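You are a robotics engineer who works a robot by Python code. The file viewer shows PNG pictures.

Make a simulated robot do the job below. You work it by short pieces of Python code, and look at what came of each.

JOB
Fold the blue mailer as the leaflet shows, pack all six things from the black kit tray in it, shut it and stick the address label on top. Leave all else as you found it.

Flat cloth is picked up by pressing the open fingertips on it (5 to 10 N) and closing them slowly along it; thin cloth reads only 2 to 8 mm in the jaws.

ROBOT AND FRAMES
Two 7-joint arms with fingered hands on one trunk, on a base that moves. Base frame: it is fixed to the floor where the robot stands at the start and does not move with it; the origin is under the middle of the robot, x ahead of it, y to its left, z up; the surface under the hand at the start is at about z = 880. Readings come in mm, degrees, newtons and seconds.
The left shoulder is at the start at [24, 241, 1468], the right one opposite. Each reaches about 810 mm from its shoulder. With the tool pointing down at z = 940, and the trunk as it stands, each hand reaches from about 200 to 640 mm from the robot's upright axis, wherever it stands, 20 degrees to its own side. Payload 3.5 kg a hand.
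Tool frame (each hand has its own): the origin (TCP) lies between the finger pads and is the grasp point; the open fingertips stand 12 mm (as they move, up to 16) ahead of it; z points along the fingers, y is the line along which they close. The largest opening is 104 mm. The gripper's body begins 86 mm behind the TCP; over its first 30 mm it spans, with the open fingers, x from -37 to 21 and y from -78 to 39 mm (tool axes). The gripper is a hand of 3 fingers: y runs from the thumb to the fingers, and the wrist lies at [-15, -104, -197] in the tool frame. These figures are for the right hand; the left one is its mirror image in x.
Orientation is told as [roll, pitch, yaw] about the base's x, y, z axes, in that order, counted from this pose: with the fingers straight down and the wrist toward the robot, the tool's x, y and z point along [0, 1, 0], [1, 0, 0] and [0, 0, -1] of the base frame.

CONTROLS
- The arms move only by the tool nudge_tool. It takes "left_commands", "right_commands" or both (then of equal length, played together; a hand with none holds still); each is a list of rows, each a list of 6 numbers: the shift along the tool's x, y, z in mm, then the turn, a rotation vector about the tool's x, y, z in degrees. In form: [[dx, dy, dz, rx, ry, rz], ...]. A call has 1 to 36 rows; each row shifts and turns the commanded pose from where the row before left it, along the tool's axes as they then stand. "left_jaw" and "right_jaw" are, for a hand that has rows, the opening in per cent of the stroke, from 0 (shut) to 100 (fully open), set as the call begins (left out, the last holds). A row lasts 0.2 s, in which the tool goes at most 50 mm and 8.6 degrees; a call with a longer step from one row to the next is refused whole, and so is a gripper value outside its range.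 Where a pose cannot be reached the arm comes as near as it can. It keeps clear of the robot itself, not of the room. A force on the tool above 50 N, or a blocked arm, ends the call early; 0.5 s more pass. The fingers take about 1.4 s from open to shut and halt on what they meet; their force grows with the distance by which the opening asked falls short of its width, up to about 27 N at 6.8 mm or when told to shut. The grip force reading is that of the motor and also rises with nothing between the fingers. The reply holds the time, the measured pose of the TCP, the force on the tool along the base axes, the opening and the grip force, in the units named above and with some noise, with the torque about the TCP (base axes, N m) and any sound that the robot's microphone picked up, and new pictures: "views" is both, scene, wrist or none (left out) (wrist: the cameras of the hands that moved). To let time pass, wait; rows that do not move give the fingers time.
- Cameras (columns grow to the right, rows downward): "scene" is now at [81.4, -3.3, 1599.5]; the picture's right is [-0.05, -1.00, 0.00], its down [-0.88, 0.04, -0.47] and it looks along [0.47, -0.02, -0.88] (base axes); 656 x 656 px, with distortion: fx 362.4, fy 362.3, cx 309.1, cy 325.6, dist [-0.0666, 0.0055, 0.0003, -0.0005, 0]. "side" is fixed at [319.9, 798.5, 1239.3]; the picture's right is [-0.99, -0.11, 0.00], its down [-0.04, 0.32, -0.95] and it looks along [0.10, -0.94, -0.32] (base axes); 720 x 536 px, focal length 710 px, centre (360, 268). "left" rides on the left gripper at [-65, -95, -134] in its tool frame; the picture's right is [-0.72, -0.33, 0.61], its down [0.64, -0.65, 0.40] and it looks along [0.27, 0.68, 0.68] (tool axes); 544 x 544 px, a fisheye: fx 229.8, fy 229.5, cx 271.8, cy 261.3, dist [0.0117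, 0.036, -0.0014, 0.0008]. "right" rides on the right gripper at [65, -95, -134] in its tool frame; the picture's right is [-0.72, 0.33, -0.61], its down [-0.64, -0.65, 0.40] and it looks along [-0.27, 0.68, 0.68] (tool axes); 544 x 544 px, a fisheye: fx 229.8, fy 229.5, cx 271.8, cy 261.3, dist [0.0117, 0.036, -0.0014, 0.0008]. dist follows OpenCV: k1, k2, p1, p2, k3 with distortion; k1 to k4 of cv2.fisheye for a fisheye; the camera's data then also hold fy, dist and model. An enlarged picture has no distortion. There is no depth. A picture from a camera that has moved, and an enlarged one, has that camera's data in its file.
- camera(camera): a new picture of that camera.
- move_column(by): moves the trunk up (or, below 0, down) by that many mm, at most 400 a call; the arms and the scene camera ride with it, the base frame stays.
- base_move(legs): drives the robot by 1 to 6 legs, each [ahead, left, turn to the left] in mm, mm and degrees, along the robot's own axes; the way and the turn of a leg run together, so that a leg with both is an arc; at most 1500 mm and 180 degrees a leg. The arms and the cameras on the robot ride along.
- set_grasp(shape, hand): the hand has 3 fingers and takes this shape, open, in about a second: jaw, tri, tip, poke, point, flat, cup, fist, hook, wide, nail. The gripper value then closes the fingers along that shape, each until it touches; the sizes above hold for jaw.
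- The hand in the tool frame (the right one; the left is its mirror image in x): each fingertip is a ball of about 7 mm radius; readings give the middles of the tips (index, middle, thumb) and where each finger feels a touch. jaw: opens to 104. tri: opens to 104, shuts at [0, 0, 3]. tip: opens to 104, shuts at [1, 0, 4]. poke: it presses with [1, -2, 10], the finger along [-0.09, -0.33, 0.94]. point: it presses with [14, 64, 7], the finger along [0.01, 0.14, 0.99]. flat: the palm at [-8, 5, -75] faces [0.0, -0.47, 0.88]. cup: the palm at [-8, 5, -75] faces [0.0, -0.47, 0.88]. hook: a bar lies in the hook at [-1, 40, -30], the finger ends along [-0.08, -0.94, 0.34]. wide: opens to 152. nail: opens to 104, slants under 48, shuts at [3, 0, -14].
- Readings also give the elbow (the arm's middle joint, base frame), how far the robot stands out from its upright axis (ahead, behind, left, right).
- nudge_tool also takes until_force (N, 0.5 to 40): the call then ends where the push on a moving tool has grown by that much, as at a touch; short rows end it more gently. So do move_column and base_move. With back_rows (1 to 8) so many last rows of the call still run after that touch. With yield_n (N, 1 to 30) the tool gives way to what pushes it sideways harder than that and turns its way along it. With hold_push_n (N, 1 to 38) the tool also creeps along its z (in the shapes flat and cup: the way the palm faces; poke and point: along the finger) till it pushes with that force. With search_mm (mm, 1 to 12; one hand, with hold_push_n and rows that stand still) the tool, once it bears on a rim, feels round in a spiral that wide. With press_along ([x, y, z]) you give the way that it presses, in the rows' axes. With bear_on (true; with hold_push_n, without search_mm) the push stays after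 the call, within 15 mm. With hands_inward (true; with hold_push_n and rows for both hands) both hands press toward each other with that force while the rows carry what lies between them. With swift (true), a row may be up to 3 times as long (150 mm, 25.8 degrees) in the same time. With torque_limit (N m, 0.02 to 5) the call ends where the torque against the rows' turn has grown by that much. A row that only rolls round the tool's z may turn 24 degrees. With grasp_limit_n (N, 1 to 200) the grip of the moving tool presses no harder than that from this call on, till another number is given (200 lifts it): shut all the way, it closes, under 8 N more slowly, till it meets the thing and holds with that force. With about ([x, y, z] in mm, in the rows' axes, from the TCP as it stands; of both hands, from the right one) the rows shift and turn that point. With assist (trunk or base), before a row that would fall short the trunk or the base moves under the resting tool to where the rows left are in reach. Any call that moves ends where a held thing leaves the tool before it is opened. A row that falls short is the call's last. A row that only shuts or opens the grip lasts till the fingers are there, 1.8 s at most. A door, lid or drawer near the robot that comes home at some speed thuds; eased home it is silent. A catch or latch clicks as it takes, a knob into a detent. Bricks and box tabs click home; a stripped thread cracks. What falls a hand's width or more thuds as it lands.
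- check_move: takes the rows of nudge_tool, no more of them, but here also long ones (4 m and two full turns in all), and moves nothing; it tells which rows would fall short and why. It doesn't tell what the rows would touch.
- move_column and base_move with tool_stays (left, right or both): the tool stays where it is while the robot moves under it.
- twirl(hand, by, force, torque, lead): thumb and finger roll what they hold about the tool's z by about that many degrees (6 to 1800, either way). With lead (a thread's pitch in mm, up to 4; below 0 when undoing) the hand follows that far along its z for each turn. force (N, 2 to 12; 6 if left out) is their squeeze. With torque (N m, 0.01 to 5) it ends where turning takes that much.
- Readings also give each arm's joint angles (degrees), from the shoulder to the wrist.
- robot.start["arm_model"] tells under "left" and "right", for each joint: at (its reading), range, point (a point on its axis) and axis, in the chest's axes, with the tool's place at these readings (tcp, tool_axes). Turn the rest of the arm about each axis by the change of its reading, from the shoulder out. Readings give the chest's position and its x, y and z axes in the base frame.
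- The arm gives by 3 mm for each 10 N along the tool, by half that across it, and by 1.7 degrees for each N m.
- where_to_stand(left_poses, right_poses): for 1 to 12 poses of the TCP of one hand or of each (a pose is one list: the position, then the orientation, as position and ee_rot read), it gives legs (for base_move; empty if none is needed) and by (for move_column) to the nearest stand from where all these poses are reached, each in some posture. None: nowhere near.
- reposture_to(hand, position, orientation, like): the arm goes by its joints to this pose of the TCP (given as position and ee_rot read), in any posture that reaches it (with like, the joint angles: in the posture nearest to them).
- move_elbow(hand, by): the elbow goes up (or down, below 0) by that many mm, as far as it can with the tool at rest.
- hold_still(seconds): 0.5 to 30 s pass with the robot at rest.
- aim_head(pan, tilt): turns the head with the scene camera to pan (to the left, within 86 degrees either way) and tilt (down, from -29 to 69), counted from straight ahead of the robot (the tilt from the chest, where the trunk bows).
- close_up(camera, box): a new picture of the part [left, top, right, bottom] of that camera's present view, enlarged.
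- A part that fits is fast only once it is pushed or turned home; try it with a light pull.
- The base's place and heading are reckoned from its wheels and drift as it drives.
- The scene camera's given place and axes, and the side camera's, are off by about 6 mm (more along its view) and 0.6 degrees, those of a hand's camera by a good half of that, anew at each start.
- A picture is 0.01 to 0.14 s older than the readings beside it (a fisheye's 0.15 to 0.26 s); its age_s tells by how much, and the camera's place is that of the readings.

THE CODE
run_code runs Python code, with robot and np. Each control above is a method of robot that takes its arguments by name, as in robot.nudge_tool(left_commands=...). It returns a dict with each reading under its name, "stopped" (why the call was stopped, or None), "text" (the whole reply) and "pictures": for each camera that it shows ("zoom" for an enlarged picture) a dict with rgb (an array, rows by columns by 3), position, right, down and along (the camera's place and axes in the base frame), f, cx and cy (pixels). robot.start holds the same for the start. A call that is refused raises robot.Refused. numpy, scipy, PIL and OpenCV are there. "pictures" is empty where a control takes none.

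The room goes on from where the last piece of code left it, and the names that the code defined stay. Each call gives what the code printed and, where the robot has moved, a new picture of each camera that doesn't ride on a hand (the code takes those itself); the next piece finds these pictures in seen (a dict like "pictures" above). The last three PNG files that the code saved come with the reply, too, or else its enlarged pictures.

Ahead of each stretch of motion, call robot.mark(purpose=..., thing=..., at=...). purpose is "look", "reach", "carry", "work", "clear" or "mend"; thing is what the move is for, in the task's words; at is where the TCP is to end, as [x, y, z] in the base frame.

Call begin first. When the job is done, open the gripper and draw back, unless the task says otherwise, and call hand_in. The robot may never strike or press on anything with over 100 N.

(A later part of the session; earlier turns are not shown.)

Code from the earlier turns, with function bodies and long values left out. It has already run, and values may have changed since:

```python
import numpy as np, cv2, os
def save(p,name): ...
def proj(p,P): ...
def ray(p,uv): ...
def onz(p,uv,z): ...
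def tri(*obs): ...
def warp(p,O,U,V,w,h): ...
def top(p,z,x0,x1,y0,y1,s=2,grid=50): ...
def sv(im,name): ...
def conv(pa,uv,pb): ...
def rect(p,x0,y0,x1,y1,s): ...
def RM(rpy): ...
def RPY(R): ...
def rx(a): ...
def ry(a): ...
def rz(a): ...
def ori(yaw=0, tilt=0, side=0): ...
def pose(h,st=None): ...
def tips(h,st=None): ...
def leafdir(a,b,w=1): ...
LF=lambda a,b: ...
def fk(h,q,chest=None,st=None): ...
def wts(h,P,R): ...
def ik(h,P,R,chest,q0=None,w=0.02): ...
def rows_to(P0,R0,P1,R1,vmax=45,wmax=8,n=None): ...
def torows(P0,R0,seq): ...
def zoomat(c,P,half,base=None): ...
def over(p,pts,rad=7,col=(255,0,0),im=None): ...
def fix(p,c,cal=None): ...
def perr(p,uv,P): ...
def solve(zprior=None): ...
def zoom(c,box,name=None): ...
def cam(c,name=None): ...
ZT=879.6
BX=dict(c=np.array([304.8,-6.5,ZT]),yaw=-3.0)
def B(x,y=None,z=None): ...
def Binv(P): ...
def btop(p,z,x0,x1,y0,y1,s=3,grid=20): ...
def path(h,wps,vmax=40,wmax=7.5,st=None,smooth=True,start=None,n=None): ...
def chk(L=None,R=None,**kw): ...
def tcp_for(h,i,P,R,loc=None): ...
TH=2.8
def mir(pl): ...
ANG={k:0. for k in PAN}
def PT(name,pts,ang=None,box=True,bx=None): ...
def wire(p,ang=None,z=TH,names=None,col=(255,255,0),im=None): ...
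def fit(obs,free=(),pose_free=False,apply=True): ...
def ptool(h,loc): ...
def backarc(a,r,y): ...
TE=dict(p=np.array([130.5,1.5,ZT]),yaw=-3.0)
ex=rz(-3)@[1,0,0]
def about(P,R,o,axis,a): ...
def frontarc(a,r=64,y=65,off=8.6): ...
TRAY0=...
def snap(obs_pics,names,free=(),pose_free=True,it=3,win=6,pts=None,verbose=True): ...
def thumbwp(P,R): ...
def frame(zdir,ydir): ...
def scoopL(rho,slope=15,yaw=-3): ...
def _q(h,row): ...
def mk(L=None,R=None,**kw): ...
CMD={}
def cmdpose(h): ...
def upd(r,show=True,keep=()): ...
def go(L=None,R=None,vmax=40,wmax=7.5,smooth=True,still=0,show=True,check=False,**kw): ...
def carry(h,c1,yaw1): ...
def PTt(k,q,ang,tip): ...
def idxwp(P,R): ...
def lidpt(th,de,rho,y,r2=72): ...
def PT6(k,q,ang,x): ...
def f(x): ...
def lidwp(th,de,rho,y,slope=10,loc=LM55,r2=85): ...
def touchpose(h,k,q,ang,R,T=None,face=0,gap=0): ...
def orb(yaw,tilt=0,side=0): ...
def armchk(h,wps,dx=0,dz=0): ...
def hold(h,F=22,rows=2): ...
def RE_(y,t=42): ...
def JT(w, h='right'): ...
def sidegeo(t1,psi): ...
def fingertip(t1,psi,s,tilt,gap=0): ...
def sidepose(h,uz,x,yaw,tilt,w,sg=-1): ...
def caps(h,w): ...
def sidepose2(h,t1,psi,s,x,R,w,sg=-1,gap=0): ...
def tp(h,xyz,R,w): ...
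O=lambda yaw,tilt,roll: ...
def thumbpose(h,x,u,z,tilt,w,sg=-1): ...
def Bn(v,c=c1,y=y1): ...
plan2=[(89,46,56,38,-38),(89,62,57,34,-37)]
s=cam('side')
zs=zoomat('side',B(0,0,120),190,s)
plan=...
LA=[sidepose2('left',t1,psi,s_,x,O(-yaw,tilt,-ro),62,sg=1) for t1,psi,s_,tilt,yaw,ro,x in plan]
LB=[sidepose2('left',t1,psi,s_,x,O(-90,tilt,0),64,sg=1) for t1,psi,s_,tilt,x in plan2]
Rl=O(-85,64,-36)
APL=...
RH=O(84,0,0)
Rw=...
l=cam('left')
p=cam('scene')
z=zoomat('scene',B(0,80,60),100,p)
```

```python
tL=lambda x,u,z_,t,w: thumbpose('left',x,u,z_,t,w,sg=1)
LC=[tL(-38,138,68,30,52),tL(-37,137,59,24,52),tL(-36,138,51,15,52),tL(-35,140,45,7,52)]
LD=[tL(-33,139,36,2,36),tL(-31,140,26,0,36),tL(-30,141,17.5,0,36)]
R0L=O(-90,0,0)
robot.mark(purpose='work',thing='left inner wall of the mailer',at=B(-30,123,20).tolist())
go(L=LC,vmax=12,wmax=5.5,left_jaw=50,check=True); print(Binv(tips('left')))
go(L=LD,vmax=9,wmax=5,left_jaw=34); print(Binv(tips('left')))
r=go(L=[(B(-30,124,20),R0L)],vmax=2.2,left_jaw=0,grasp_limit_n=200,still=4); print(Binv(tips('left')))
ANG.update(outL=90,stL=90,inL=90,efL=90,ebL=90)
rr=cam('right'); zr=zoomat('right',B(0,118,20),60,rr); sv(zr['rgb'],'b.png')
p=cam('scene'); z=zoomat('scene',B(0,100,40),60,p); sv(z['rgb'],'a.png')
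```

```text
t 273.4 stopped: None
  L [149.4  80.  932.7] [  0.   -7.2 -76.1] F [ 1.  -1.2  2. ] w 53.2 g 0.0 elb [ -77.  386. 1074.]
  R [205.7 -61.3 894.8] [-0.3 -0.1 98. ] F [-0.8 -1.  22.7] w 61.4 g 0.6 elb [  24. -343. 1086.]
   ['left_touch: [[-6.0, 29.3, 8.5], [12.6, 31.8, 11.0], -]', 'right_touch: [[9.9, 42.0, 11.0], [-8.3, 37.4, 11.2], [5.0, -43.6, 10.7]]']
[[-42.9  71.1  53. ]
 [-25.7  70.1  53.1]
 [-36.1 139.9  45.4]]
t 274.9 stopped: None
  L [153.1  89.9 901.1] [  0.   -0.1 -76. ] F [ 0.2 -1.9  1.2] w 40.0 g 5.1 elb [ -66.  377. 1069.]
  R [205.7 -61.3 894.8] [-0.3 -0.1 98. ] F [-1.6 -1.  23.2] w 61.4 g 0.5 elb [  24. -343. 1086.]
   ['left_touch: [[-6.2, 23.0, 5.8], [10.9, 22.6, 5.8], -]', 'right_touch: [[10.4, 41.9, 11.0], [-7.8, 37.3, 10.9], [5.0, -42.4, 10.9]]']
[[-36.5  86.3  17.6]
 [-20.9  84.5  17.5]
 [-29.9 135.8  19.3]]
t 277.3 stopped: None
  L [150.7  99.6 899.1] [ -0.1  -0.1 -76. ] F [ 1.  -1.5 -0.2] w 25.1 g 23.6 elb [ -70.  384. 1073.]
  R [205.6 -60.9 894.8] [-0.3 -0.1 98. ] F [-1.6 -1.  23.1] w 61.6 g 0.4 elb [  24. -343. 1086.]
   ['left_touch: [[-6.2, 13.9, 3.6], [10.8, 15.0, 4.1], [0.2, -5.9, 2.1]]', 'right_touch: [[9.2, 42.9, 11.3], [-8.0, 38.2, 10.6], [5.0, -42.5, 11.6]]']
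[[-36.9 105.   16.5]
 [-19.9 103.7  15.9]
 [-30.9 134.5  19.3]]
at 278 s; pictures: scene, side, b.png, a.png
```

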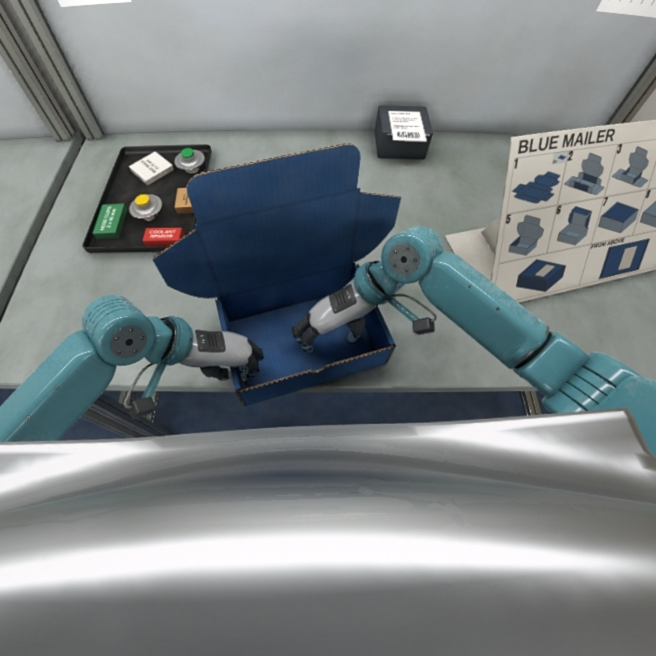

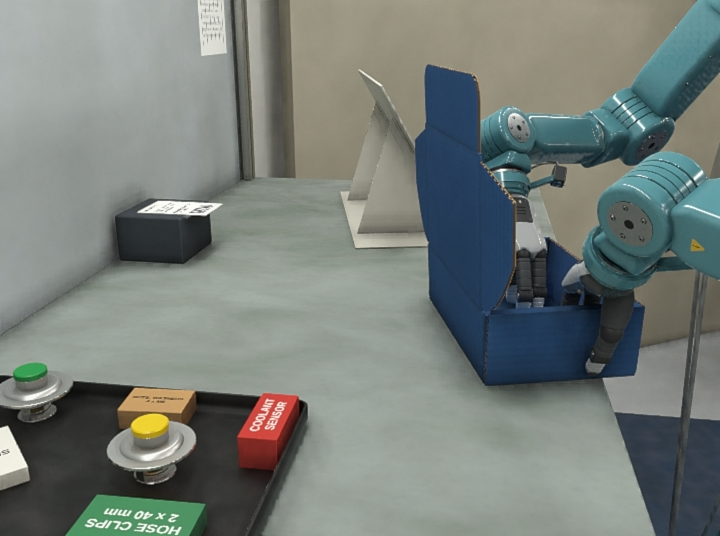

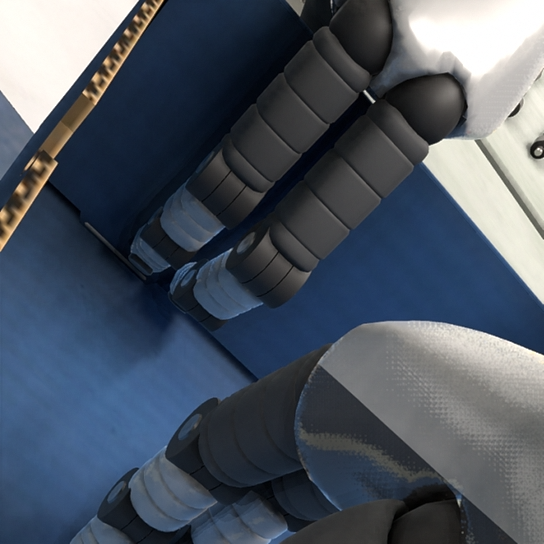

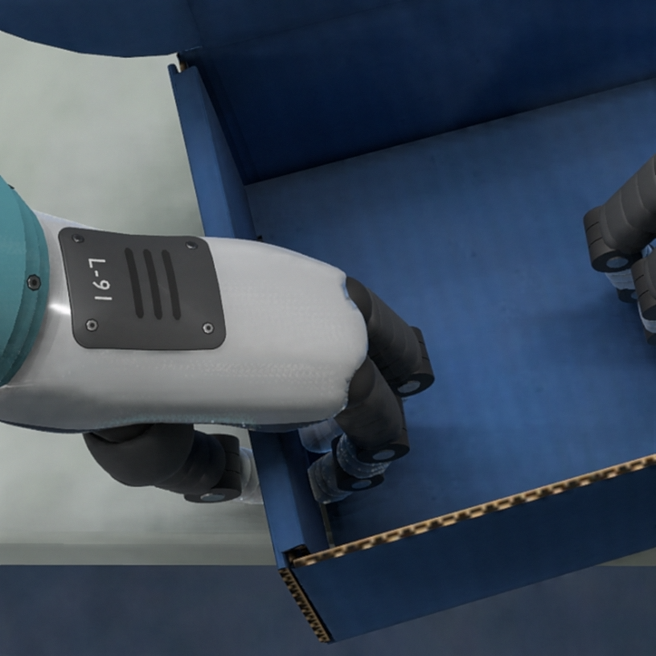

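```python
r=upd(robot.hold_still(seconds=0.5)); print(Binv(tips('left')),[l for l in r['text'].split('\n') if 'heard' in l])
rr=cam('right'); zr=zoomat('right',B(-45,117,3),18,rr); sv(zr['rgb'],'b.png')
p=cam('scene'); z=zoomat('scene',B(-45,118,20),25,p); sv(z['rgb'],'a.png')
```

```text
t 278.3 stopped: None
  L [151.4 102.4 899.1] [  0.   0. -76.] F [-0.3  4.1  0. ] w 12.8 g 26.4 elb [ -73.  387. 1075.]
  R [205.9 -60.8 894.1] [-0.3 -0.1 98. ] F [-1.8  0.4 23.4] w 61.6 g 0.8 elb [  24. -343. 1086.]
[[-36.5 115.2  16.8]
 [-19.  114.7  17.3]
 [-30.3 133.2  18.2]] []
at 278 s; pictures: scene, side, b.png, a.png
```

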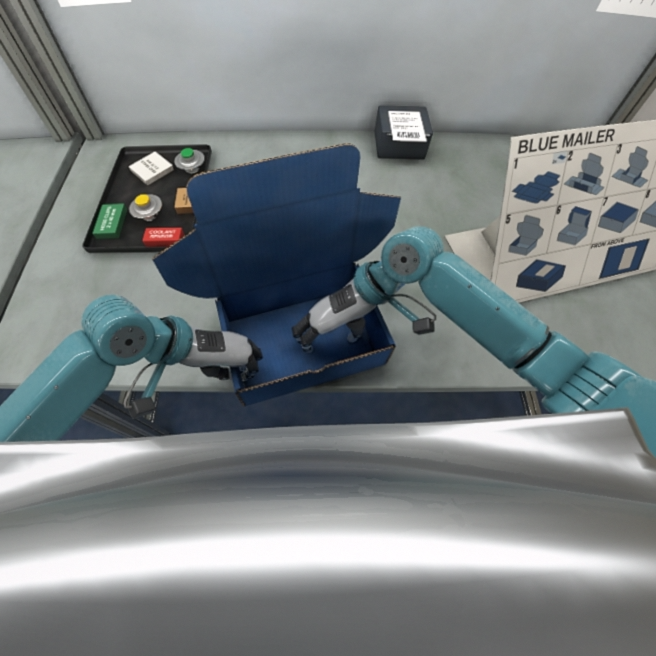

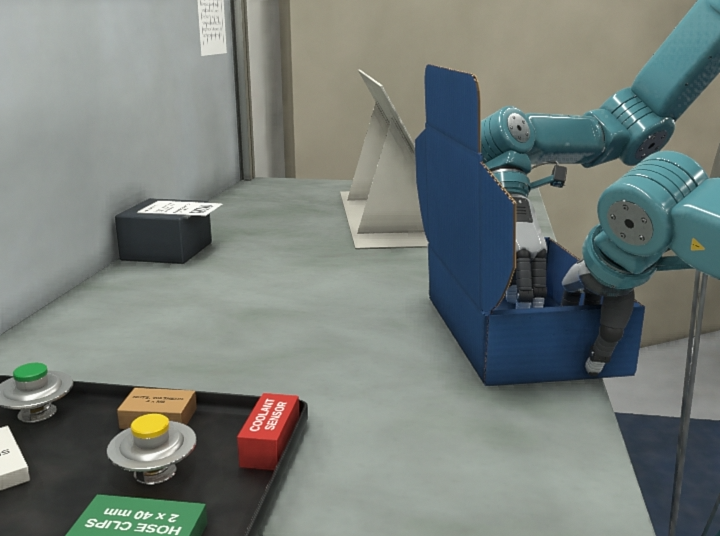

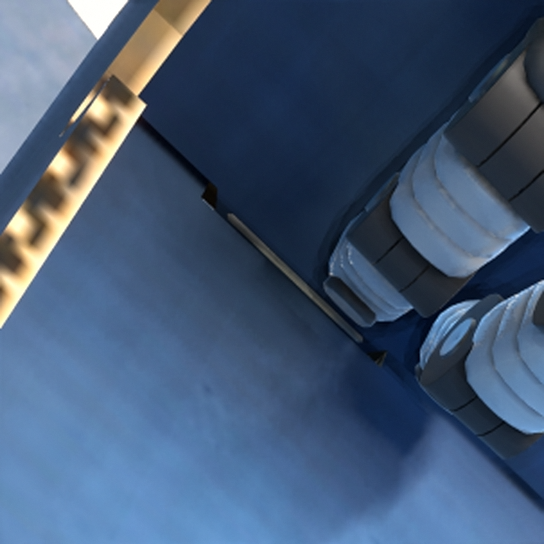

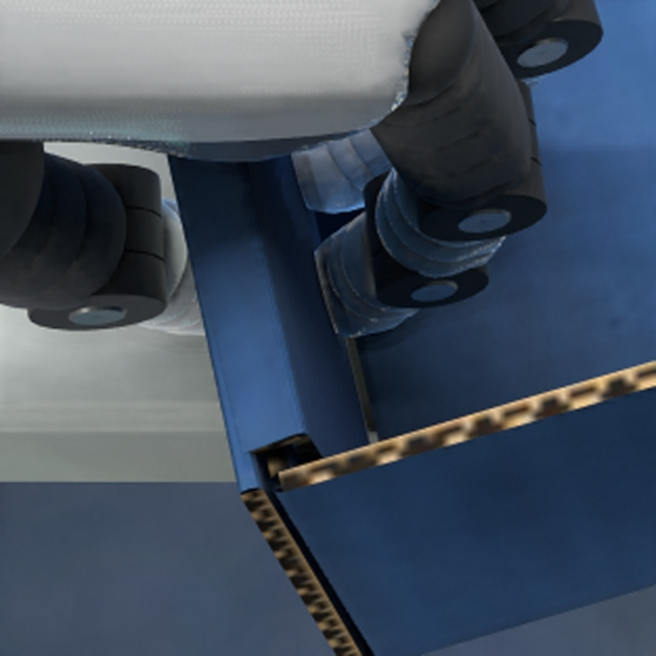

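```python
p=cam('scene'); s=cam('side')
T1=zoomat('scene',[580,330,895],72,p); sv(T1['rgb'],'a.png')
T2=zoom('side',[0,300,317,536]); sv(T2['rgb'],'b.png')
sv(TRAY0['sc']['rgb'],'c.png')
print(T1['position'],TRAY0['sc']['position'],TRAY0['sd']['position'])
```

```text
[ -62.3   -8.8 1468.6] [ -42.2   -8.4 1468.6] [ 316.   791.8 1233.8]
at 278 s; pictures: a.png, b.png, c.png
```

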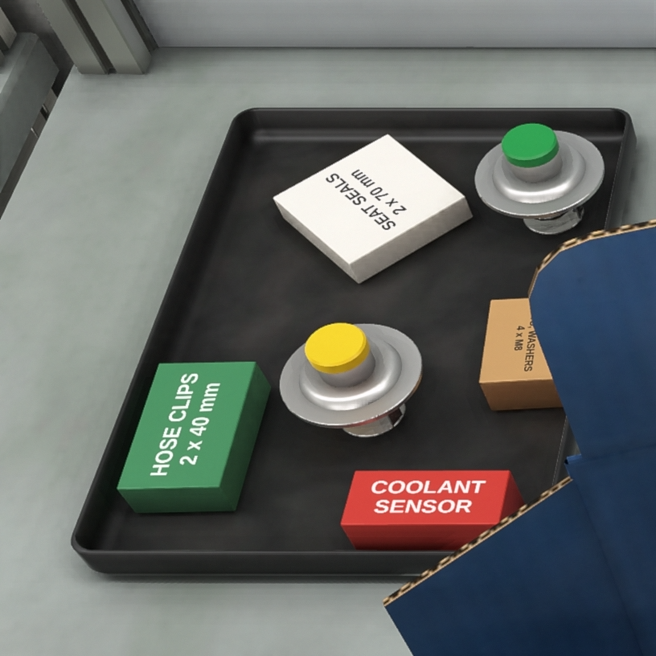

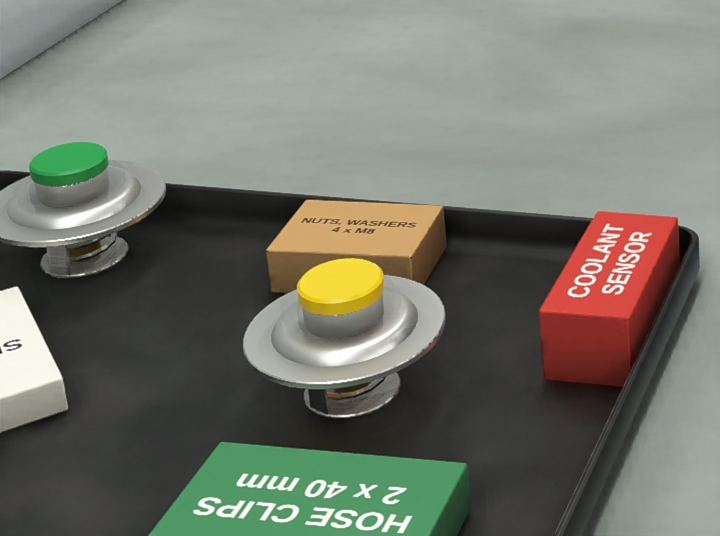

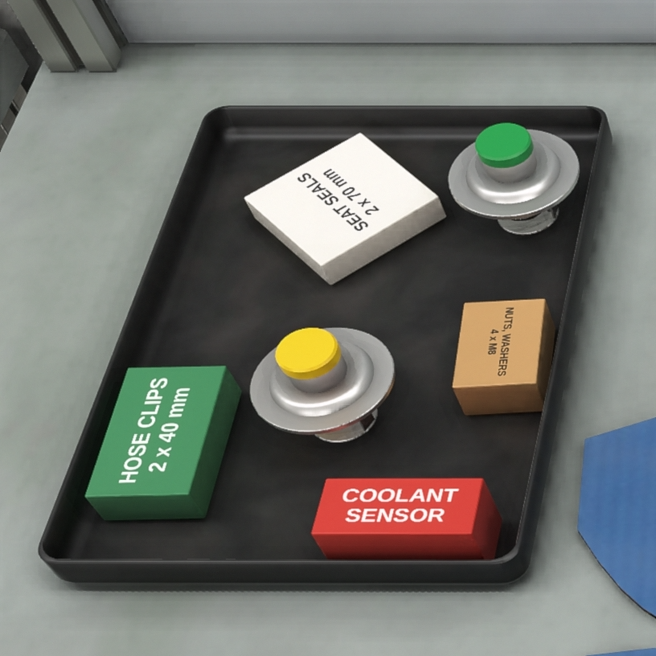

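```python
T0=TRAY0['sc']
def t3(nm,*o):
    X,e=tri(*o); print(nm,X.round(1),'h',round(X[2]-ZT,1),e); return X
# red: top corners
t3('red far-left',(T0,(326,479)),(T1,(355,471)),(T2,(541,311)))
t3('red near-left',(T0,(312,535)),(T1,(342,526)),(T2,(629,318)))
t3('red far-right',(T0,(484,478)),(T1,(509,471)),(T2,(596,212)))
t3('red near-right',(T0,(481,533)),(T2,(677,216)))
t3('brown far-left',(T0,(464,302)),(T1,(490,300)),(T2,(267,250)))
t3('brown near-left',(T0,(453,388)),(T1,(480,382)),(T2,(411,257)))
t3('brown far-right',(T0,(545,299)),(T2,(305,200)))
t3('brown near-right',(T0,(537,385)),(T2,(443,205)))
t3('green far-right',(T0,(224,366)),(T1,(256,362)),(T2,(221,442)))
t3('green near-right',(T0,(187,496)),(T1,(220,487)),(T2,(467,463)))
t3('white near',(T0,(326,266)),(T1,(356,263)),(T2,(64,384)))
t3('white right',(T0,(439,199)),(T1,(466,199)),(T2,(18,288)))
t3('yellow cap',(T0,(308,350)),(T1,(337,345)),(T2,(340,280)))
t3('green cap',(T0,(504,142)),(T1,(530,143)),(T2,(68,158)))
t3('yellow flange',(T0,(322.5,380)),(T1,(351,374)),(T2,(344,329)))
t3('green flange',(T0,(513.5,173)),(T1,(539.5,173)))
t3('yellow foot',(T0,(345,418)),(T2,(352,393)))
t3('red foot',(T0,(326,560)),(T2,(543,378)))
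for nm,pic,uv in [('red foot',T2,(543,378)),('brown foot',T2,(271,291)),('white foot',T2,(67,409))]: print(nm,[onz(pic,uv,ZT+h_).round(1).tolist() for h_ in (2,4)])
```

```text
red far-left [470.3 299.9 913.4] h 33.8 [0.7, 0.7, 0.1]
red near-left [437.3 301.  913. ] h 33.4 [0.9, 0.9, 0.7]
red far-right [467.6 226.  912.7] h 33.1 [0.3, 0.6, 0.6]
red near-right [435.  224.2 912.1] h 32.5 [0.2, 0.2]
brown far-left [595.3 253.4 903.7] h 24.1 [0.6, 0.7, 0.2]
brown near-left [536.6 251.9 903.1] h 23.5 [0.9, 0.7, 0.4]
brown far-right [596.6 212.6 903.5] h 23.9 [0.6, 0.6]
brown near-right [536.9 210.9 903.4] h 23.8 [0.9, 0.9]
green far-right [559.1 369.5 901.5] h 21.9 [1.2, 1.2, 0.6]
green near-right [475.3 371.3 901.1] h 21.5 [1.4, 1.1, 0.8]
white near [636.5 333.7 894.6] h 15.0 [1.2, 1.5, 0.8]
white right [684.9 280.  896.1] h 16.5 [1.0, 1.0, 1.1]
yellow cap [538.3 313.  929.3] h 49.7 [0.7, 0.8, 0.8]
green cap [685.  234.6 929.3] h 49.7 [0.8, 1.1, 1.1]
yellow flange [538.5 314.  910. ] h 30.4 [0.9, 0.7, 0.6]
green flange [653.  224.7 934.2] h 54.6 [0.8, 0.8]
yellow foot [538.4 314.1 883.5] h 3.9 [0.2, 0.2]
red foot [459.8 310.1 884.7] h 5.1 [11.1, 11.1]
red foot [[472.9, 294.9, 881.6], [472.0, 297.7, 883.6]]
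brown foot [[598.8, 247.9, 881.6], [597.2, 251.0, 883.6]]
white foot [[638.3, 331.3, 881.6], [636.5, 334.0, 883.6]]
at 278 s; pictures: none, as the robot has not moved
```

```python
def rect(pic,uvs,h_):
    Q=np.array([onz(pic,uv,ZT+h_) for uv in uvs]); c=Q.mean(0)
    a=(Q[1]-Q[0]+Q[2]-Q[3])/2; b=(Q[3]-Q[0]+Q[2]-Q[1])/2
    return c,np.linalg.norm(a),np.linalg.norm(b),np.degrees(np.arctan2(a[1],a[0])),np.degrees(np.arctan2(b[1],b[0]))
IT={}
for nm,uvs,h_ in [('red',[(481,533),(484,478),(326,479),(312,535)],33.2),('brown',[(537,385),(545,299),(464,302),(453,388)],23.8),('green',[(187,496),(224,366),(128,367),(85,496)],21.7),('white',[(326,266),(439,199),(360,133),(244,198)],15.7)]:
    IT[nm]=rect(T0,uvs,h_); print(nm,[np.round(v,1) for v in IT[nm]])
for nm,uvs,h_ in [('flange',[(250,385),(395,375)],30.4),('cap',[(276,352),(340,349)],49.7)]:
    print(nm,np.linalg.norm(onz(T0,uvs[0],ZT+h_)-onz(T0,uvs[1],ZT+h_)))
t3('rim corner',(T0,(521,556)),(T2,(694,232)))
def PP(P,R): return list(map(float,np.r_[P,RPY(R)]))
picks=[PP([685,235,923],ori(0,5)),PP([681,332,892],ori(42,0)),PP([517,398,894],ori(0,0)),PP([452,263,905],ori(0,0)),PP([566,232,896],ori(0,0))]
for c,yw in [((360,-30),-3),((360,-60),-3),((330,-30),-25),((380,-40),-3)]:
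    pl=[PP(np.r_[c,ZT]+rz(yw)@[x,y,z_],ori(yw,0)) for x,y,z_ in [(0,-65,14),(0,-65,130),(20,68,45),(-34,35,25),(-34,35,130)]]
    print(c,yw,robot.where_to_stand(left_poses=picks+pl)['text'])
print(robot.where_to_stand(left_poses=picks)['text'])
print(robot.where_to_stand(left_poses=[PP([681,332,892],ori(-48,0))])['text'])
```

```text
red [array([452.4, 263.3, 912.8]), np.float64(33.5), np.float64(76.4), np.float64(1.2), np.float64(87.7)]
brown [array([565.7, 232.5, 903.4]), np.float64(60.2), np.float64(41.7), np.float64(1.7), np.float64(89.9)]
green [array([517.7, 395.9, 901.3]), np.float64(84.5), np.float64(48.7), np.float64(-1.1), np.float64(87.4)]
white [array([688.8, 334.2, 895.3]), np.float64(74.0), np.float64(77.2), np.float64(-47.4), np.float64(42.9)]
flange 70.67884082867508
cap 30.600926478802997
rim corner [431.7 209.8 897.4] h 17.8 [0.6, 0.6]
(360, -30) -3 legs: [[0.0, 75.0, 0.0], [0.0, 0.0, -30.0]]
by: -300.0
(360, -60) -3 legs: [[0.0, 75.0, 0.0], [0.0, 0.0, -30.0]]
by: -300.0
(330, -30) -25 legs: [[150.0, 75.0, 0.0], [0.0, 0.0, -30.0]]
by: 0.0
(380, -40) -3 legs: [[150.0, 75.0, 0.0], [0.0, 0.0, -30.0]]
by: 0.0
legs: [[150.0, 225.0, 0.0], [0.0, 0.0, -30.0]]
by: -100.0
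legs: [[150.0, 225.0, 0.0], [0.0, 0.0, -30.0]]
by: -100.0
at 278 s; pictures: scene, side
```

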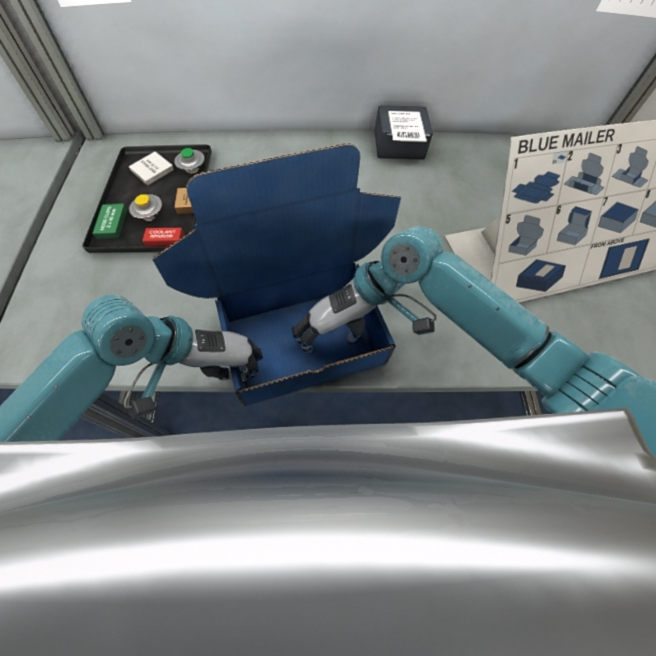

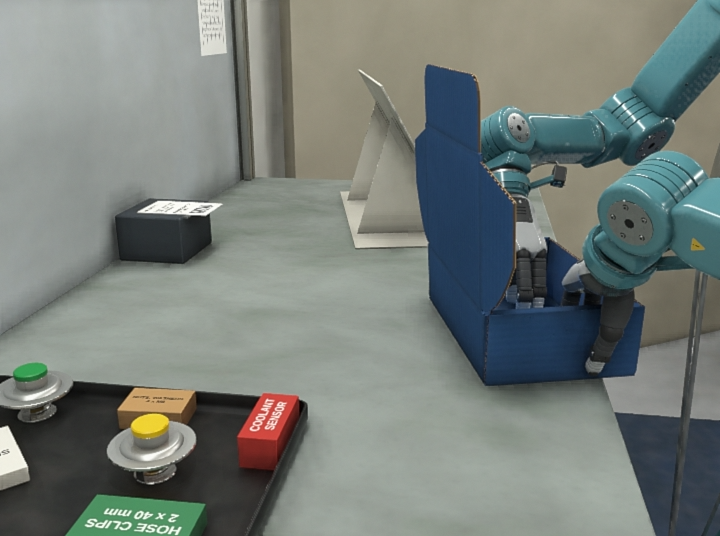

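```python
def go2(L=None,R=None,dl=0,dr=0,vmax=40,wmax=7.5,vl=None,vr=None,still=0,check=True,**kw):
    # as go, but each hand at its own pace and with a delay in rows
    c={}
    for h,w,d,v in (('left',L,dl,vl),('right',R,dr,vr)):
        if w is not None:
            S=cmdpose(h); c[h+'_commands']=[[0.]*6]*d+torows(*S,path(h,w,start=S,vmax=v or vmax,wmax=wmax))
    n=max(map(len,c.values()))+still
    for k in c: c[k]=c[k]+[[0.]*6]*(n-len(c[k]))
    if check:
        t=robot.check_move(**c)['text']
        if 'every row is in reach' not in t: raise RuntimeError(t)
    r=upd(robot.nudge_tool(**c,**kw))
    if r['stopped'] is None and 'short' not in r['text'] and not any(k in kw for k in('hold_push_n','yield_n','assist')):
        for h,w in (('left',L),('right',R)):
            if w is not None: CMD[h]=(np.array(w[-1][0],float),w[-1][1])
    print('  ',[l for l in r['text'].split('\n') if 'heard' in l or '_touch' in l or 'short' in l]); return r
c2=np.array([212.,85,ZT]); y2=0.
Lw=[carry('left',BX['c']+(c2-BX['c'])*t+[12*np.sin(np.pi*t),0,0],BX['yaw']+(y2-BX['yaw'])*t) for t in (.25,.5,.75,1)]
PR,RR=pose('right')
Rw=[(PR+[0,0,45],RR),(PR+[-4,-12,105],RR),(np.array([185,-160,1035.]),ori(75,8)),(np.array([185,-230,1040.]),ori(55,15))]
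armchk('left',Lw)
robot.mark(purpose='carry',thing='blue mailer',at=Lw[-1][0].tolist())
go2(L=Lw,R=Rw,dl=4,vl=20,vr=40,wmax=7)
BX.update(c=c2.copy(),yaw=y2)
p=cam('scene'); z=zoomat('scene',B(20,0,60),170,p); sv(wire(z),'a.png')
```

```text
[167. 127. 899.] [  9.  35. -33. 113.  57. -69. -43.] 0.0 elb [ -61.  400. 1086.]
   [178. 155. 899.] [ 11.  38. -31. 110.  64. -70. -50.] 0.0 elb [ -54.  412. 1096.]
   [183. 182. 899.] [ 12.  40. -30. 107.  70. -71. -58.] 0.0 elb [ -52.  425. 1105.]
   [182. 208. 899.] [ 12.  43. -28. 105.  75. -73. -65.] 0.0 elb [ -53.  436. 1115.]
t 281.7 stopped: None
  L [181.3 208.1 899. ] [  0.1  -0.2 -89.8] F [-0.3 -0.5 -0.8] w 12.8 g 27.3 elb [ -54.  439. 1115.]
  R [ 183.9 -227.9 1041.1] [  0.  -15.   55.3] F [ 0.5 -0.2  0.2] w 61.6 g 0.0 elb [-142. -472. 1146.]
   ['left_touch: [[-6.6, 8.1, 3.2], [10.6, 8.1, 1.9], [-1.1, -1.8, 1.2]]']
at 282 s; pictures: scene, side, a.png
```

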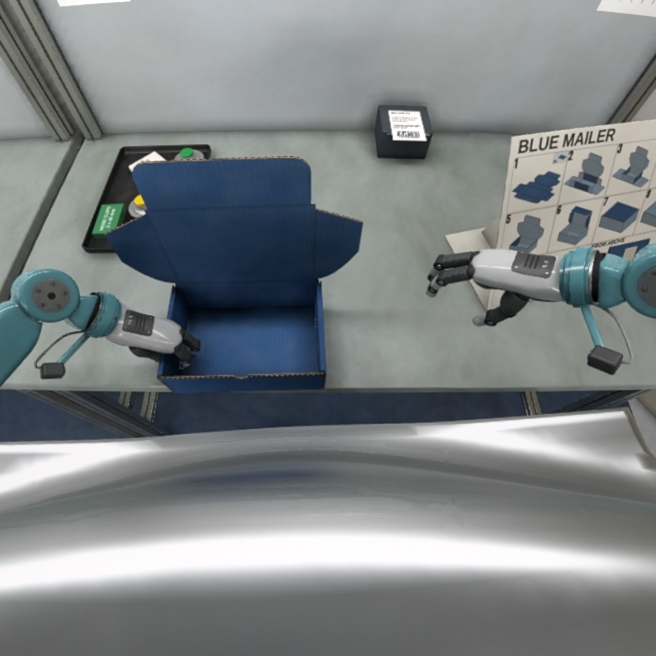

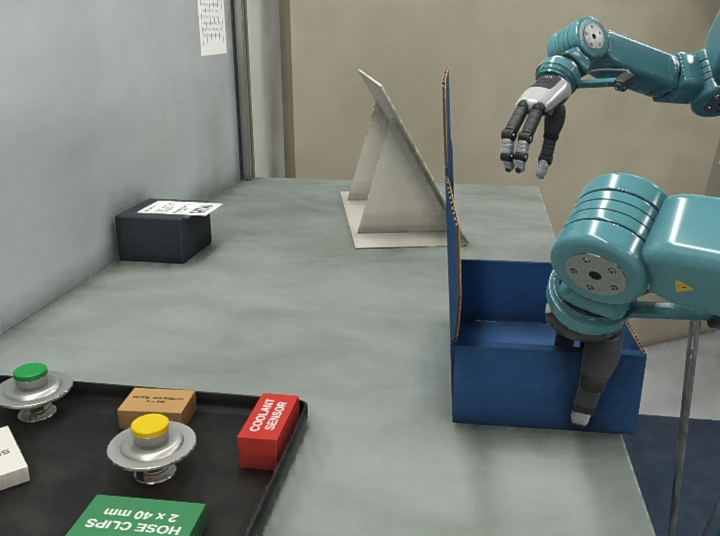

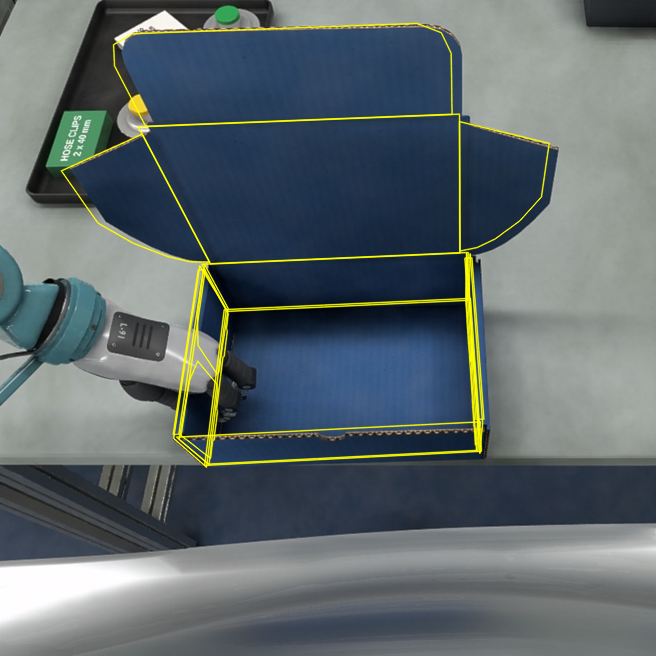

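```python
robot.mark(purpose='carry',thing='blue mailer',at=[378,90,899])
r=upd(robot.base_move(legs=[[132,66,-25]]))
print(r['robot x, y, heading'],r['chest position'],[l for l in r['text'].split('\n') if 'heard' in l or '_touch' in l])
PL,RL=pose('left'); yl=RPY(RL)[2]+90
BX.update(yaw=yl-1,c=np.r_[(PL-rz(yl)@[-30,125,0])[:2],ZT]); print(BX)
p=cam('scene'); z=zoomat('scene',B(20,0,60),170,p); s=cam('side'); zs=zoomat('side',B(0,0,120),190,s)
sv(wire(z),'a.png'); sv(wire(zs),'b.png')
```

```text
t 283.7 stopped: None
  L [379.   83.7 898.4] [   0.    -0.2 -114.5] F [-0.7  0.5 -0.6] w 12.4 g 27.1 elb [ 263.  392. 1119.]
  R [ 200.5 -313.4 1040.3] [  0.  -15.   30.6] F [-0.6  0.  -0.4] w 61.6 g 0.0 elb [-198. -401. 1148.]
[-10.1, 33.7, -24.5] [6.4, 27.3, 1338.4] ['left_touch: [[-3.5, 8.3, 3.1], [11.0, 6.6, 1.6], [0.2, -1.4, 0.5]]']
{'c': array([354.5, -42.5, 879.6]), 'yaw': np.float64(-25.5)}
at 284 s; pictures: scene, side, a.png, b.png
```

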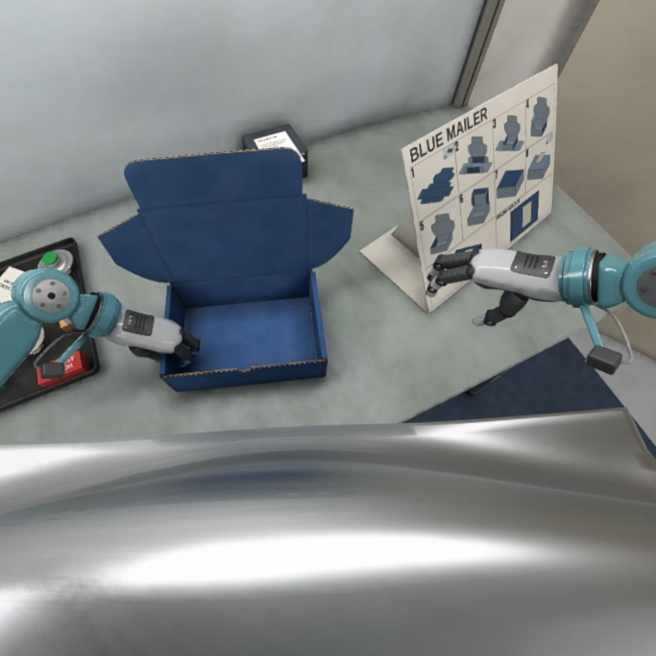

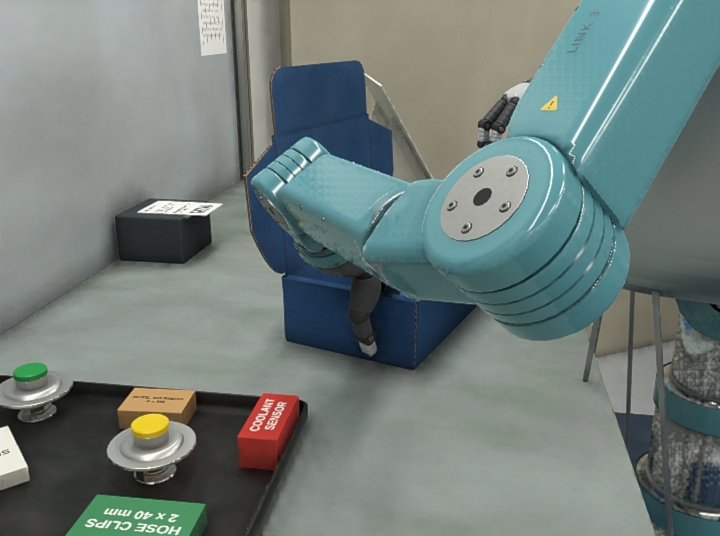

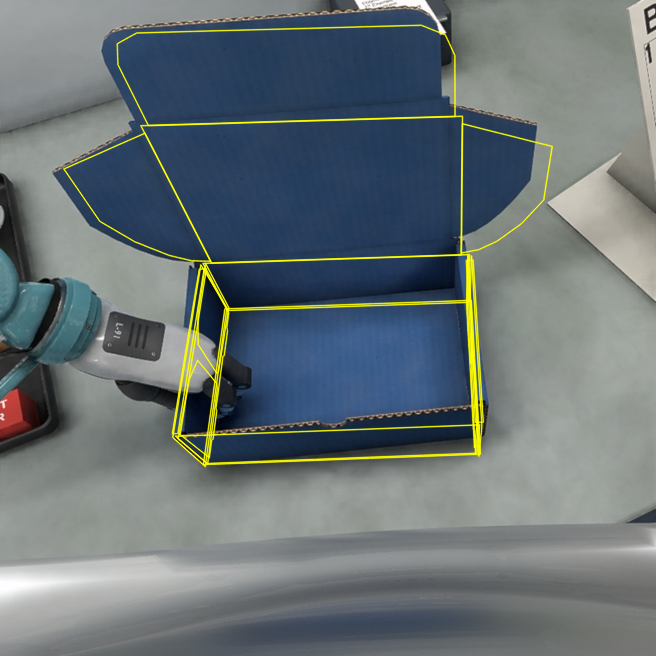

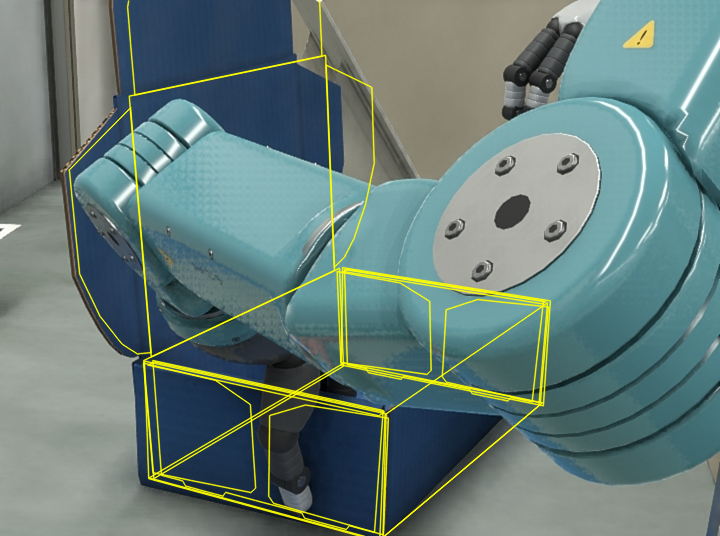

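```python
robot.mark(purpose='clear',thing='left side wall of the mailer',at=(PL+[0,0,100]).tolist())
P_,R_=cmdpose('left')
r=go2(L=[(P_+R_@[0,2,0],R_)],left_jaw=32,still=2)
p=cam('scene'); s=cam('side')
z=zoomat('scene',B(20,0,60),170,p); zs=zoomat('side',B(0,0,120),190,s); sv(z['rgb'],'a.png')
z2=zoomat('scene',B(20,110,20),45,p); sv(z2['rgb'],'b.png')
```

```text
t 284.7 stopped: None
  L [379.7  82.5 899.2] [   0.1   -0.2 -114.5] F [-0.1  0.4 -0.1] w 26.6 g 0.0 elb [ 263.  391. 1114.]
  R [ 200.4 -313.3 1040.5] [  0.  -15.   30.6] F [0.3 0.4 0.1] w 61.6 g 0.1 elb [-196. -400. 1142.]
   ['heard: click, click']
at 285 s; pictures: scene, side, a.png, b.png
```

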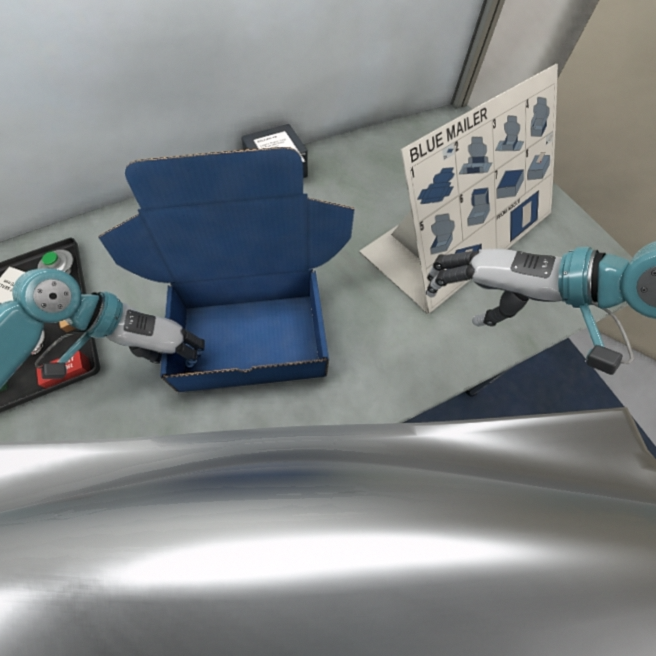

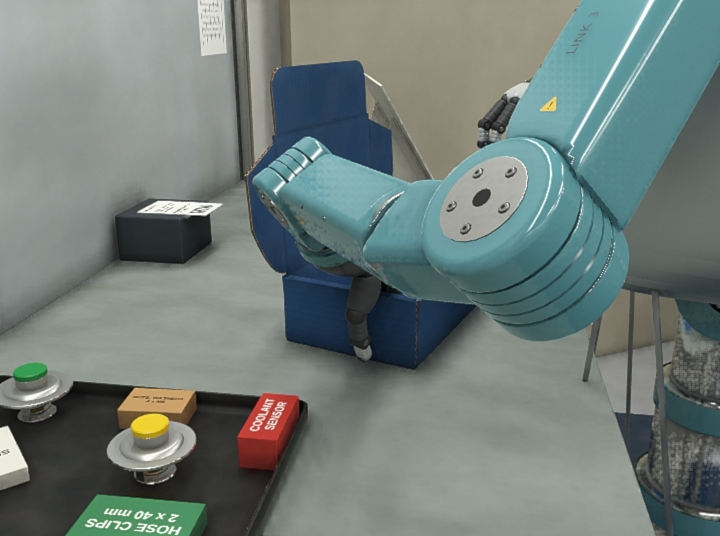

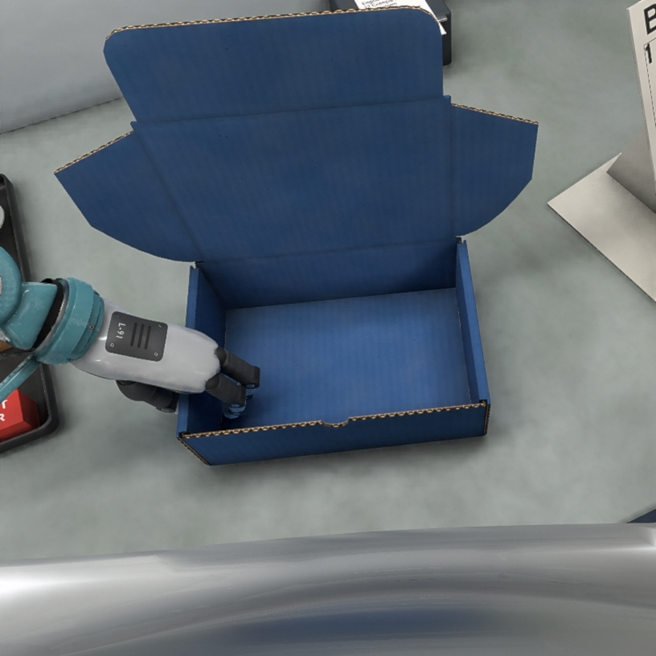

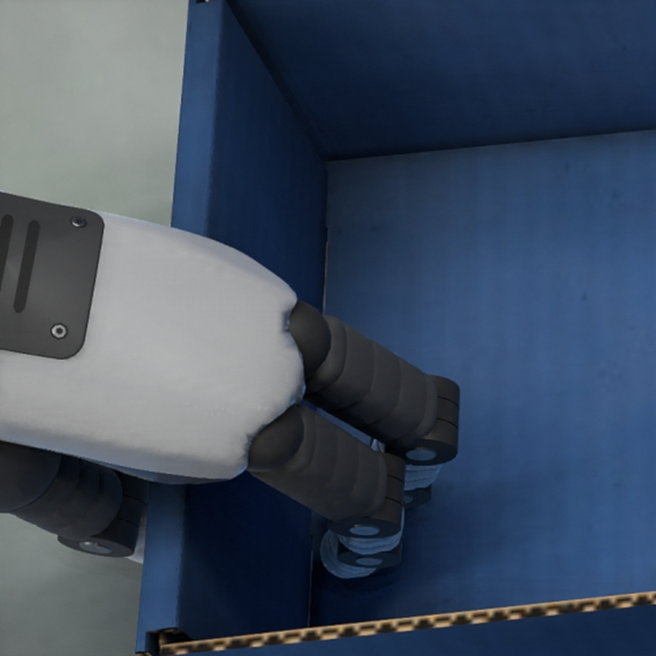

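```python
obs=[(z,(55,172),'wingL',(287.3,182.6,1.4)),(z,(538,123),'wingR',(287.3,-182.6,1.4)),(z,(486,403),'front',(-158.3,-122,1.4)),(z,(182,436),'front',(-158.3,122,1.4)),(z,(210,464),'floor',(-82.7,126,0)),(z,(487,434),'floor',(-82.7,-126,0)),(z,(226,308),'floor',(80,117.2,TH)),(z,(457,287),'floor',(80,-117.2,TH))]
fit(obs,free=['back','front'],pose_free=True)
snap([z],['lid','tuck','wingL','wingR','front'],free=['back'],win=4)
print(BX)
im=wire(z); sv(im,'a.png')
sv(wire(zs),'b.png')
zt=zoomat('scene',[560,260,895],75,p)
def itempts():
    o=[]
    for k,(c,a,b,ya,yb) in IT.items():
        yw=(ya+yb-90)/2
        for sx in(-1,1):
            for sy in (-1,1): o.append(c+rz(yw)@[sx*a/2,sy*b/2,0])
    return np.array(o+[[538.3,313,929.3],[685,234.6,929.3],[431.7,209.8,897.4]])
sv(over(zt,itempts(),rad=1.5,col=(0,255,255)),'c.png')
```

```text
{'back': 86.9, 'front': 88.6} [364.  -47.1 879.6] -21.25 res [0.2 0.7 0.7 1.1 0.8 1.1 0.7 1.5]
snap 99 {'back': 86.6} [363.3 -46.3 879.6] -21.15 med res 0.18
{'c': array([363.3, -46.3, 879.6]), 'yaw': np.float64(-21.148655998927957)}
at 285 s; pictures: a.png, b.png, c.png
```

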